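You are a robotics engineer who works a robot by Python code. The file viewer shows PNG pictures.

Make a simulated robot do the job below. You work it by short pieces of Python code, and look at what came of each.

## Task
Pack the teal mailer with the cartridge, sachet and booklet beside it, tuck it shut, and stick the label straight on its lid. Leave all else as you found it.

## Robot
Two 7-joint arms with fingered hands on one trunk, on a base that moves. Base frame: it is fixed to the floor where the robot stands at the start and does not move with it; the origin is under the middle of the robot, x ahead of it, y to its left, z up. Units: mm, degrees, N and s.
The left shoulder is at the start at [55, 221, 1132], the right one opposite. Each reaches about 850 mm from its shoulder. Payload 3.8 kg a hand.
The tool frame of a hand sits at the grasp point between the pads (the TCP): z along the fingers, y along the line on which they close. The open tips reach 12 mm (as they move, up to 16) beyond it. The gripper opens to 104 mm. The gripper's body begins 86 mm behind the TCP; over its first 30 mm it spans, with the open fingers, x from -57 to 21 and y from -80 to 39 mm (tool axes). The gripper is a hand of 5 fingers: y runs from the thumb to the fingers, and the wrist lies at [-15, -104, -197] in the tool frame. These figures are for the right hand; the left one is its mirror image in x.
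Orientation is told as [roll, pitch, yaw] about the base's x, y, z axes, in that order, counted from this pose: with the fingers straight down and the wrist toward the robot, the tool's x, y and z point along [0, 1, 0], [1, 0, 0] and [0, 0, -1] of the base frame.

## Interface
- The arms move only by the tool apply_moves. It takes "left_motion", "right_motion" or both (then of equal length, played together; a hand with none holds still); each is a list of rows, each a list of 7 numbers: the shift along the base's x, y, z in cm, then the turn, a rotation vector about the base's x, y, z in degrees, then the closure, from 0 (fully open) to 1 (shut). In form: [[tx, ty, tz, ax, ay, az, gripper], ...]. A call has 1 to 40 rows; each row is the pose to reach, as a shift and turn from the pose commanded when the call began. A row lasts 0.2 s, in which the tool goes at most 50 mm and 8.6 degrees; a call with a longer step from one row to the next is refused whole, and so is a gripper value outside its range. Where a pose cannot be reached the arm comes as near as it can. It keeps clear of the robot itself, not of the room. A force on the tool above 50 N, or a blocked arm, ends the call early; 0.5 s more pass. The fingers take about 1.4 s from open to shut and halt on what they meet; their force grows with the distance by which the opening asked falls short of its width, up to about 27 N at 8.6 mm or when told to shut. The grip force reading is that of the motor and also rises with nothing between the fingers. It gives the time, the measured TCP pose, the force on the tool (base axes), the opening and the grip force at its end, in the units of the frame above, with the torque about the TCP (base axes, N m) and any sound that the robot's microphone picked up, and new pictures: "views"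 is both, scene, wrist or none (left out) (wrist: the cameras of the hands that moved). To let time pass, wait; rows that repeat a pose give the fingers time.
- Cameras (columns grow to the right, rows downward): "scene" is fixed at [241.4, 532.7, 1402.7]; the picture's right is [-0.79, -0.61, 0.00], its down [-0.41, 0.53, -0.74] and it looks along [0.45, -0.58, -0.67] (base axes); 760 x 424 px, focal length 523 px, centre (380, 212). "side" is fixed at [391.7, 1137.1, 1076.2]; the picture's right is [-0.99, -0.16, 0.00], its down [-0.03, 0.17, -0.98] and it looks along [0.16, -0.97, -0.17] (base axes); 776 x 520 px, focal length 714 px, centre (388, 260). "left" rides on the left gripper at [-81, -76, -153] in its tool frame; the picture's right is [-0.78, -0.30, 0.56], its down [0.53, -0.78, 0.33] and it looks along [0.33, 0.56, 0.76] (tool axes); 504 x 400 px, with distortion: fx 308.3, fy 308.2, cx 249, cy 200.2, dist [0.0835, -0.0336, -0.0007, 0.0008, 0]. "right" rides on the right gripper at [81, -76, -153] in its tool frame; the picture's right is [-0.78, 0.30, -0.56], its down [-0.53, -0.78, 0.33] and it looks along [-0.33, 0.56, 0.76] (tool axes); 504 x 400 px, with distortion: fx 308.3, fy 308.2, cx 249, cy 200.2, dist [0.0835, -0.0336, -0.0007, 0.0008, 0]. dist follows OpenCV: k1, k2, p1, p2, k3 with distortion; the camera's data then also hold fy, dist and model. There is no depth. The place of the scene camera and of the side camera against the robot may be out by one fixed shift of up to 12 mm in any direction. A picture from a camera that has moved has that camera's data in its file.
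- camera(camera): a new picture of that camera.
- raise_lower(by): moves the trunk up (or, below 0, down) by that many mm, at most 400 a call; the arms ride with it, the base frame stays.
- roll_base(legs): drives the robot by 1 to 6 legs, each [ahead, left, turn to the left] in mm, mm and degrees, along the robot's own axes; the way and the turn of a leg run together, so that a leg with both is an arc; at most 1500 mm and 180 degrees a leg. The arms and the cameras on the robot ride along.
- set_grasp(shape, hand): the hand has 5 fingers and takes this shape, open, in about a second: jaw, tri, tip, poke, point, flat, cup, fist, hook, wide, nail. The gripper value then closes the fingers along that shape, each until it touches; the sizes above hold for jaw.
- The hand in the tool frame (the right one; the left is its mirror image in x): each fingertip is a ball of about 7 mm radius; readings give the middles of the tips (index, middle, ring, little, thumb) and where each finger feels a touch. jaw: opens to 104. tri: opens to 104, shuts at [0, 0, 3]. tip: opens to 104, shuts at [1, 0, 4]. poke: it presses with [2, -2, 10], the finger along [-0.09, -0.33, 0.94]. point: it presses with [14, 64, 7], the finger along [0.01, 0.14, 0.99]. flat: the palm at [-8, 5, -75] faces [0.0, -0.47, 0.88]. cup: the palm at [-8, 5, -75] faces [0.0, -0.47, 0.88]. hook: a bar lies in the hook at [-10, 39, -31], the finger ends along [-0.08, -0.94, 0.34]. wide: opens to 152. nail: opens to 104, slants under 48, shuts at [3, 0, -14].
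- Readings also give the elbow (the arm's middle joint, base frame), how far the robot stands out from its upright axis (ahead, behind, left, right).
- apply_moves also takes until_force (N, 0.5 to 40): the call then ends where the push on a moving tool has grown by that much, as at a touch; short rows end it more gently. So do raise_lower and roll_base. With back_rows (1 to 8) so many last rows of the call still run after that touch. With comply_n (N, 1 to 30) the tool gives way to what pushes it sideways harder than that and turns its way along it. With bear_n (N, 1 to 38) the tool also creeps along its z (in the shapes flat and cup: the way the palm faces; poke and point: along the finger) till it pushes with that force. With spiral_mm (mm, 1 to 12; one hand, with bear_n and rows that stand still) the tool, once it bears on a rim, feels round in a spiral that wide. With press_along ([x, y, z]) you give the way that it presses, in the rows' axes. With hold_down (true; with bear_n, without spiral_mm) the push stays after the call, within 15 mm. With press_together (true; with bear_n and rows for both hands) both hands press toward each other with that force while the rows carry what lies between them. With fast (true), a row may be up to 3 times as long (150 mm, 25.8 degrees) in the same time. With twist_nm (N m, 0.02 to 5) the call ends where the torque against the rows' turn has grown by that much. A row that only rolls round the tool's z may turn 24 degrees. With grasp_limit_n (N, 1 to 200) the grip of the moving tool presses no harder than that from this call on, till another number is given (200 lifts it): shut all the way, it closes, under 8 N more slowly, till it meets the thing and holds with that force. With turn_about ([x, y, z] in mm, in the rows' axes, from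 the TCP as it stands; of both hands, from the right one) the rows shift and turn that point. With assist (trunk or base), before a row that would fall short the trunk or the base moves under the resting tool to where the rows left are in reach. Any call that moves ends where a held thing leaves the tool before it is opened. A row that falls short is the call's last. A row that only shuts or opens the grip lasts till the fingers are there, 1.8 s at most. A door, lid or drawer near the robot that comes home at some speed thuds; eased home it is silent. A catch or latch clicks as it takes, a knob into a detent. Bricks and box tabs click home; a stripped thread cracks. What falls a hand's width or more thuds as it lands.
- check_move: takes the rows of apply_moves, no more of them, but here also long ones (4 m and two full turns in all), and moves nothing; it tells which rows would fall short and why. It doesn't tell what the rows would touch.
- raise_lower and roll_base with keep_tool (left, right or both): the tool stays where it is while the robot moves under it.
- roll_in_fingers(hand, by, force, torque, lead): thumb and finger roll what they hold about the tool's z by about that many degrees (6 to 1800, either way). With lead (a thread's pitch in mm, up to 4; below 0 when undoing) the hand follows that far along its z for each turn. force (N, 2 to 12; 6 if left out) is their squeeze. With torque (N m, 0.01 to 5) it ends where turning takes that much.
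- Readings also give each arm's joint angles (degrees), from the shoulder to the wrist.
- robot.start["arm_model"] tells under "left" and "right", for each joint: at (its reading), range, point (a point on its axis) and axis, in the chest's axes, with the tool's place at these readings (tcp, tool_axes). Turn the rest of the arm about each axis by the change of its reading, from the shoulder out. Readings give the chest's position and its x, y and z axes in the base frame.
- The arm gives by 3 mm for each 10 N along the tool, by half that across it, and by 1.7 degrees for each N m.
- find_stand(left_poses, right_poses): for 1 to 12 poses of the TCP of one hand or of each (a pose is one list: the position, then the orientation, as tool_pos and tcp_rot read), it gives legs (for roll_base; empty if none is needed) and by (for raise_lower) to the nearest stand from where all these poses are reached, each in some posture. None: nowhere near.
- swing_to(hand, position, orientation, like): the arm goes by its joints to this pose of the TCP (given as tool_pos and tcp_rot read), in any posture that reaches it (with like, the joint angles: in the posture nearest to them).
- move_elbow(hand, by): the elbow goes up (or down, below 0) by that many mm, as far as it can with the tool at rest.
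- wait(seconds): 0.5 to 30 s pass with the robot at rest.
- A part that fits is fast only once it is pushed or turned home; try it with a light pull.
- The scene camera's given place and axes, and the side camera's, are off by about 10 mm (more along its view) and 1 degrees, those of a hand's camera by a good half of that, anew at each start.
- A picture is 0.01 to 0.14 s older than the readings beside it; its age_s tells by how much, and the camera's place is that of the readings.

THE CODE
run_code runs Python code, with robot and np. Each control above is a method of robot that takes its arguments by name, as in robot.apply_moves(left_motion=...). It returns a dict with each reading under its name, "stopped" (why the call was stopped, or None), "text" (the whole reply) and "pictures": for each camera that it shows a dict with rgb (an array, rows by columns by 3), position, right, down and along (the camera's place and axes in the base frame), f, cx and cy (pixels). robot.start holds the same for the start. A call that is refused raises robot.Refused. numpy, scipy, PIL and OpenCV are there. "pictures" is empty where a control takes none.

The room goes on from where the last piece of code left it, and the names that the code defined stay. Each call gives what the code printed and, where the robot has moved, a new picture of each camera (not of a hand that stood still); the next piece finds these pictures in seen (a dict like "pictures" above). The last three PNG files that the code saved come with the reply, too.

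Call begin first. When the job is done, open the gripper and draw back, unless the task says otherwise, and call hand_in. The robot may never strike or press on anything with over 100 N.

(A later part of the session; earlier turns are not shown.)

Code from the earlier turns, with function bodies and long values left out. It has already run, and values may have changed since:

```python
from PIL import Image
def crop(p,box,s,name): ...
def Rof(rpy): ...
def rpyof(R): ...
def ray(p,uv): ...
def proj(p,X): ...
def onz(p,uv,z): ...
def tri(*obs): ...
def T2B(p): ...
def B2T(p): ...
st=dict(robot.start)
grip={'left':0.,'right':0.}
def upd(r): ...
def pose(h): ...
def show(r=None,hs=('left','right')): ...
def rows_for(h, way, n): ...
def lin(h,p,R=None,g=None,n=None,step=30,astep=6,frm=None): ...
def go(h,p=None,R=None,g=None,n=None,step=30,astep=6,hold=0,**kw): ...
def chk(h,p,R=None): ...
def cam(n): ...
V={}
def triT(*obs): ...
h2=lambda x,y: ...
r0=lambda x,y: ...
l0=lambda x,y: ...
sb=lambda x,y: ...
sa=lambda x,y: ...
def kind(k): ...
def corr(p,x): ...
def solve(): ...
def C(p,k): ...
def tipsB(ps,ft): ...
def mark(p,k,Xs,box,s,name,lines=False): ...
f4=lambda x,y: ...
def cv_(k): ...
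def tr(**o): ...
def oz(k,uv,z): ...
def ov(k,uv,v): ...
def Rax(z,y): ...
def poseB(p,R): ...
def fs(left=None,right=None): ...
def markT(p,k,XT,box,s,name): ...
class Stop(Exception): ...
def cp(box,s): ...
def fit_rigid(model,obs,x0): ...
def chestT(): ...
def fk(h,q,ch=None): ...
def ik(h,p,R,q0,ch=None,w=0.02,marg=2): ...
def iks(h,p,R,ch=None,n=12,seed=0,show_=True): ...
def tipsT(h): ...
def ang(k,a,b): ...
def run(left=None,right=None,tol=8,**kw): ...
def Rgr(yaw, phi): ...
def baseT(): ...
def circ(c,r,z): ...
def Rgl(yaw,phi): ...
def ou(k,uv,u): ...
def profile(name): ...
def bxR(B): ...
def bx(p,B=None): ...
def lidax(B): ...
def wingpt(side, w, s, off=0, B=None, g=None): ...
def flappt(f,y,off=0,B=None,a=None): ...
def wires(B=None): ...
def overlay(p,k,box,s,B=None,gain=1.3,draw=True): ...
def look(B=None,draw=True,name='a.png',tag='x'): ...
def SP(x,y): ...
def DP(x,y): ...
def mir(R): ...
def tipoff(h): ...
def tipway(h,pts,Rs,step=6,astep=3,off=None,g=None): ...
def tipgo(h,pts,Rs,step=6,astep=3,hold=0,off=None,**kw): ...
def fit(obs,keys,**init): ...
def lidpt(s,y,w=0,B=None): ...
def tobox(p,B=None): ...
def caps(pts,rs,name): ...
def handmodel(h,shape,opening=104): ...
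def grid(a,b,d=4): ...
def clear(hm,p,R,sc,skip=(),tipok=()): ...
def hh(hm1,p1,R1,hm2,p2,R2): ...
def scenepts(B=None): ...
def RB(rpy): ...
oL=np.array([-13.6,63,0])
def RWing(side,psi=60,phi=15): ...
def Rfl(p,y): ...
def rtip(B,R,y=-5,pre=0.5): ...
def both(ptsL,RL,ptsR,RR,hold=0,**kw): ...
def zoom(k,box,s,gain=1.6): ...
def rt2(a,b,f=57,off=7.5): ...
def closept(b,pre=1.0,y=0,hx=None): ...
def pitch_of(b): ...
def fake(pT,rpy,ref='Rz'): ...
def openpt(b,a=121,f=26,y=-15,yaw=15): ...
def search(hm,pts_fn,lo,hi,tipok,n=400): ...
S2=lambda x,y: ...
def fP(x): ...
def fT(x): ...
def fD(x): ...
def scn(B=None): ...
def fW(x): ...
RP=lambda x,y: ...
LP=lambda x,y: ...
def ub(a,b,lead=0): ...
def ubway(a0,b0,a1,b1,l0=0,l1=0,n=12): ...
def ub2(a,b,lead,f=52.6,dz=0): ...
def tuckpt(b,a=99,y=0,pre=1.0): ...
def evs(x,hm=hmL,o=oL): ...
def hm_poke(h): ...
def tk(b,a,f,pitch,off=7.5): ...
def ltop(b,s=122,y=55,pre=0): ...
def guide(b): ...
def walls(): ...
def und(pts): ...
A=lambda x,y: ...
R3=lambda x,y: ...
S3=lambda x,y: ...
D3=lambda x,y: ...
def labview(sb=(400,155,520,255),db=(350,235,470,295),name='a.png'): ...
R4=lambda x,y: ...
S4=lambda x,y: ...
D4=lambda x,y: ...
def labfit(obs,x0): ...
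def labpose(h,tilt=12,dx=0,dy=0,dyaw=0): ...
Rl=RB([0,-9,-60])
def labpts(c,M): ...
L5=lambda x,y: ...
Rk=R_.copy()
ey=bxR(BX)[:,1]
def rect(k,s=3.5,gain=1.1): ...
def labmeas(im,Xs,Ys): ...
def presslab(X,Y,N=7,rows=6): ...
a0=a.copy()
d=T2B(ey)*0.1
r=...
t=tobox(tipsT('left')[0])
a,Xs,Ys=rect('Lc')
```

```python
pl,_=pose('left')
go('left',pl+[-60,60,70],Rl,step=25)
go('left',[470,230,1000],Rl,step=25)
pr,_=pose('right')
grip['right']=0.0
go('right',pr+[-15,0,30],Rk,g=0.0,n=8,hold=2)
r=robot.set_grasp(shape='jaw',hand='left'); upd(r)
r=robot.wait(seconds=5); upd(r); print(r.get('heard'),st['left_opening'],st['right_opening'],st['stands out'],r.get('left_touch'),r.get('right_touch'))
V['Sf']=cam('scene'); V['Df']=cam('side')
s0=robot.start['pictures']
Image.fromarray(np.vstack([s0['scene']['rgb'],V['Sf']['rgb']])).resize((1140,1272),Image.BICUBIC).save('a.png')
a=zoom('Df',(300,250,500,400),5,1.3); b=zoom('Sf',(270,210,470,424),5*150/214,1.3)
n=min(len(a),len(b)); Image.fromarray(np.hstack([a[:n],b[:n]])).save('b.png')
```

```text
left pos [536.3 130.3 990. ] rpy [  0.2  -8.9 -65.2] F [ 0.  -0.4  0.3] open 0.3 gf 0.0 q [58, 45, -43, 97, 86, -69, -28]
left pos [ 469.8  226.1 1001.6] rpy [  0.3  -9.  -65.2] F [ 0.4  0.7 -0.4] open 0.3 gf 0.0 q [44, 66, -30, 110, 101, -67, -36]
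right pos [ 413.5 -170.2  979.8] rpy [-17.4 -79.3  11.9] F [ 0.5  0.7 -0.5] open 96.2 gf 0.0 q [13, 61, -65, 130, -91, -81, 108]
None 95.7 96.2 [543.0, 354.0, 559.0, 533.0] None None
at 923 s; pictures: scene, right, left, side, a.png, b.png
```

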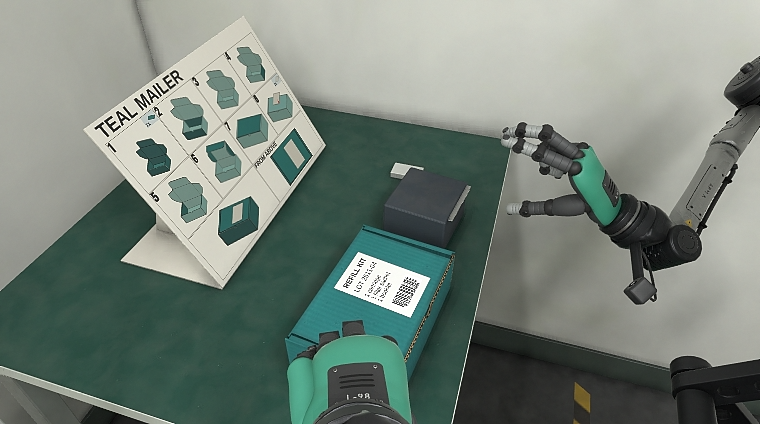

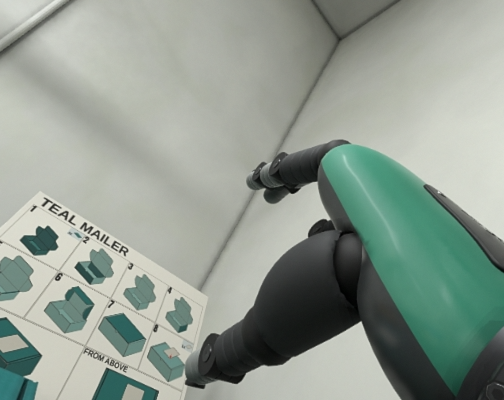

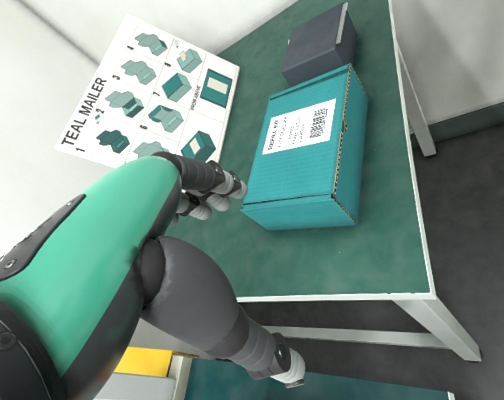

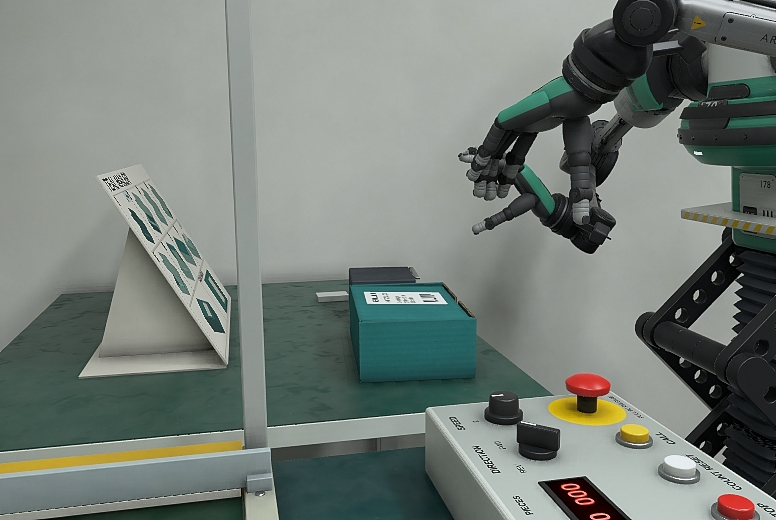

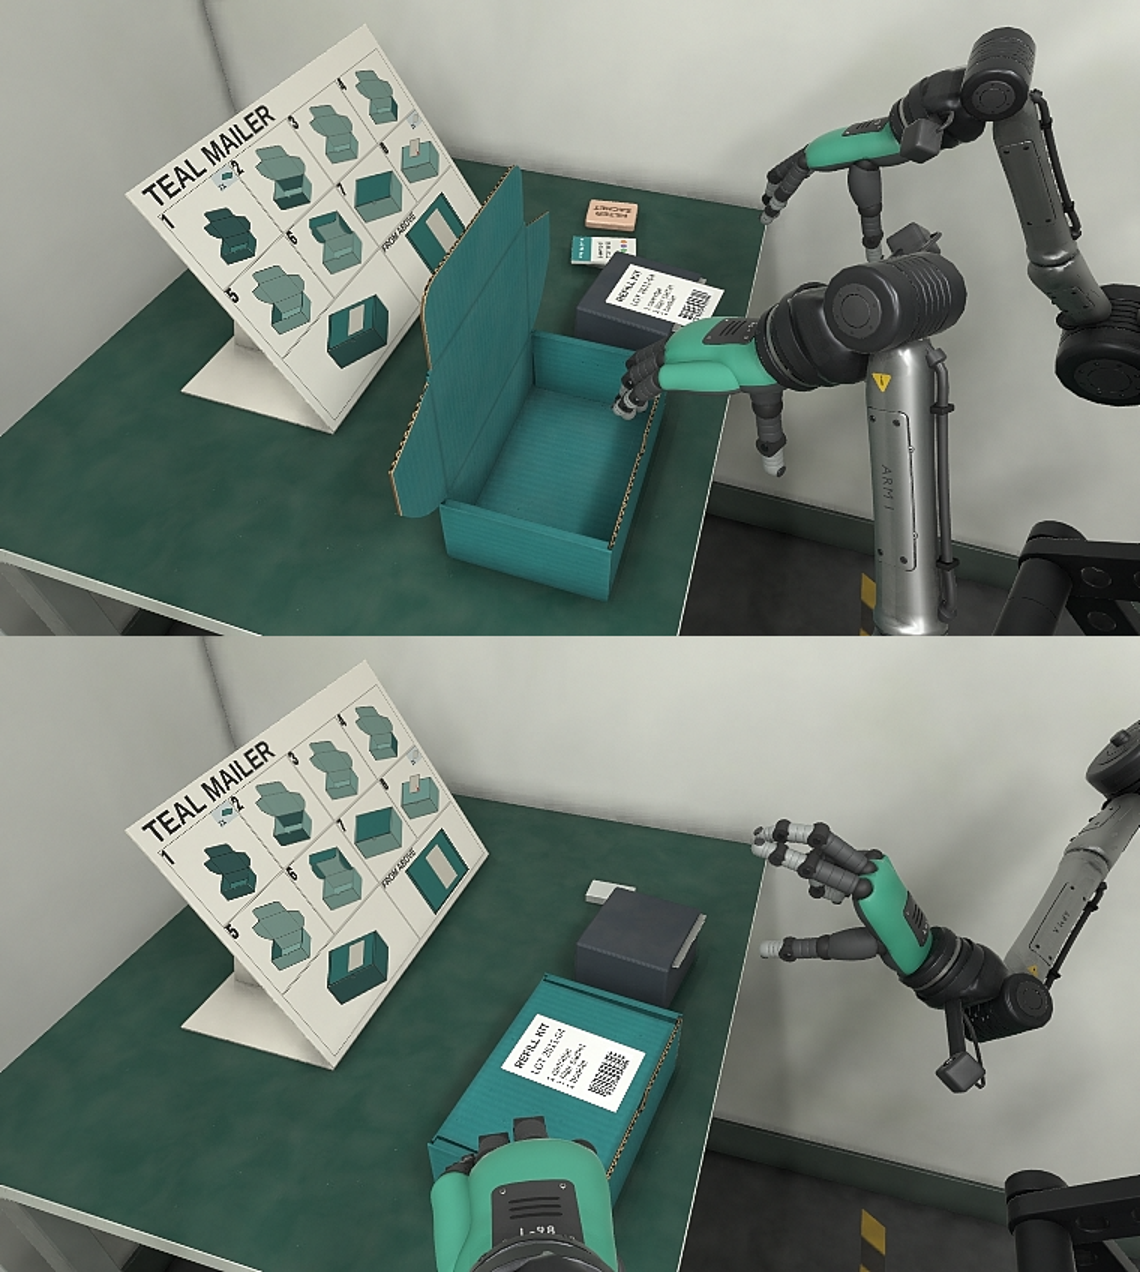

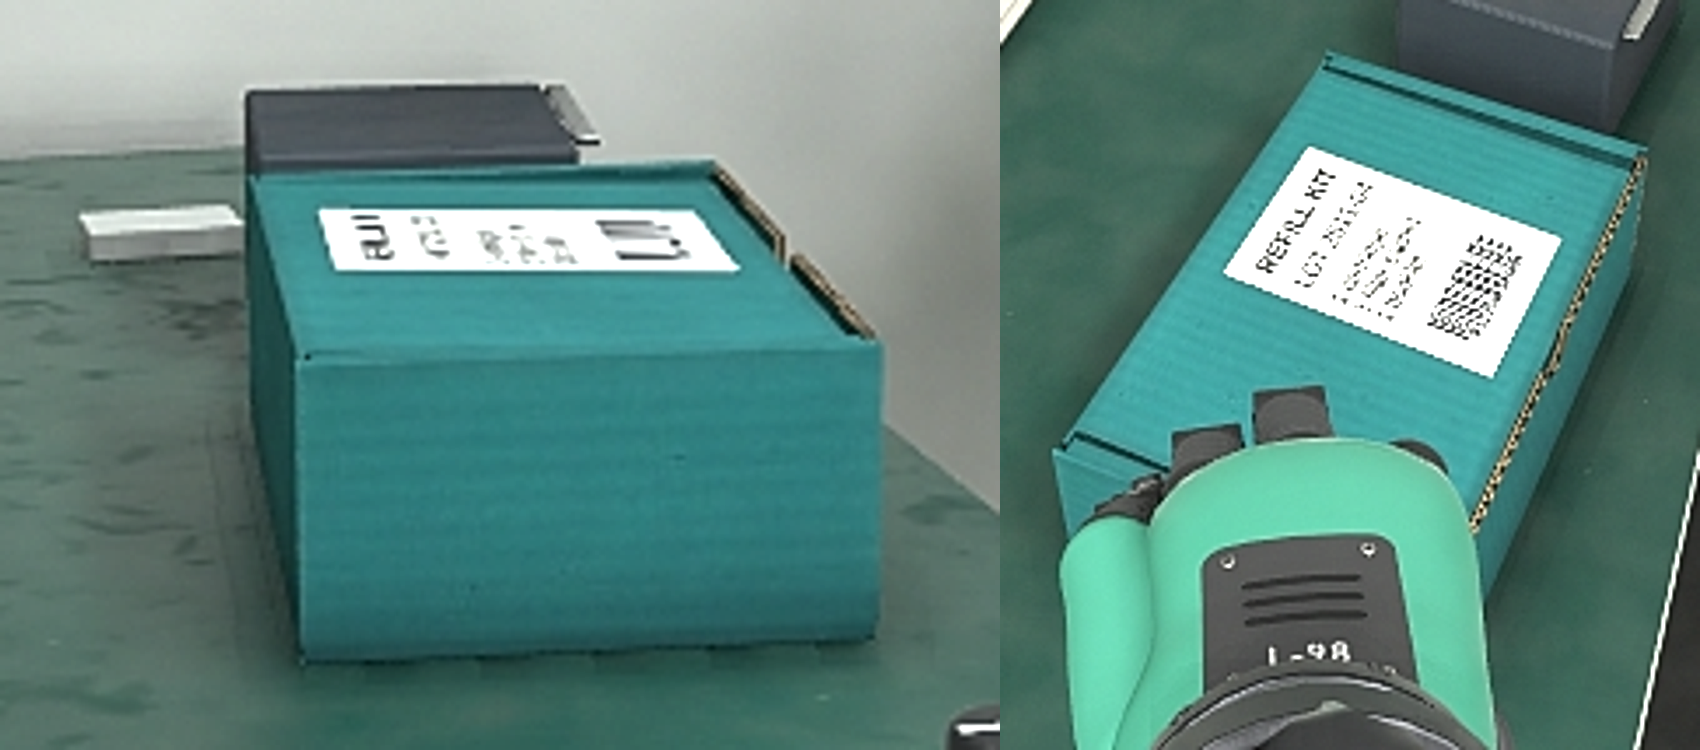

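```python
b,Xs,Ys=rect('Sf'); labmeas(b,Xs,Ys)
# front wall's cut edge as the reference line
m=(b[...,0].astype(int)-b[...,2]>15)&(b[...,0]>110); m[:540]=0; m[620:]=0; m[:,:330]=0; m[:,430:530]=0
yy,xx=np.nonzero(m); print('front edge angle',np.degrees(np.arctan(np.polyfit(xx,yy,1)[0])).round(2))
Image.fromarray(b).save('a.png')
```

```text
label centre X -74.9 Y -18.2 size 78.3 x 117.3 angle 1.40
front edge angle -0.01
at 923 s; pictures: a.png
```

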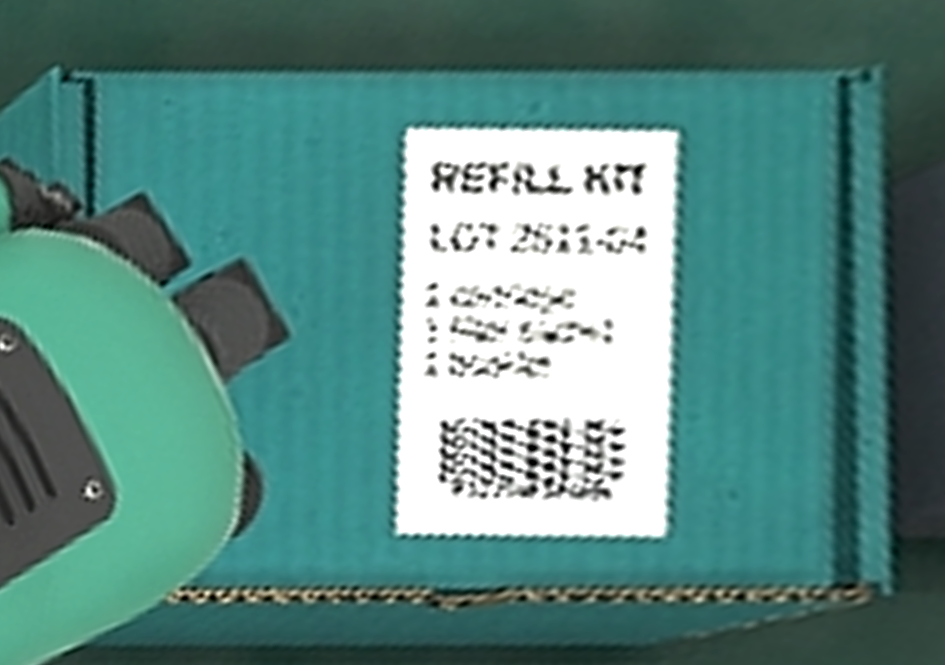

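Request:
hand_in()

```text
Handed in.
```

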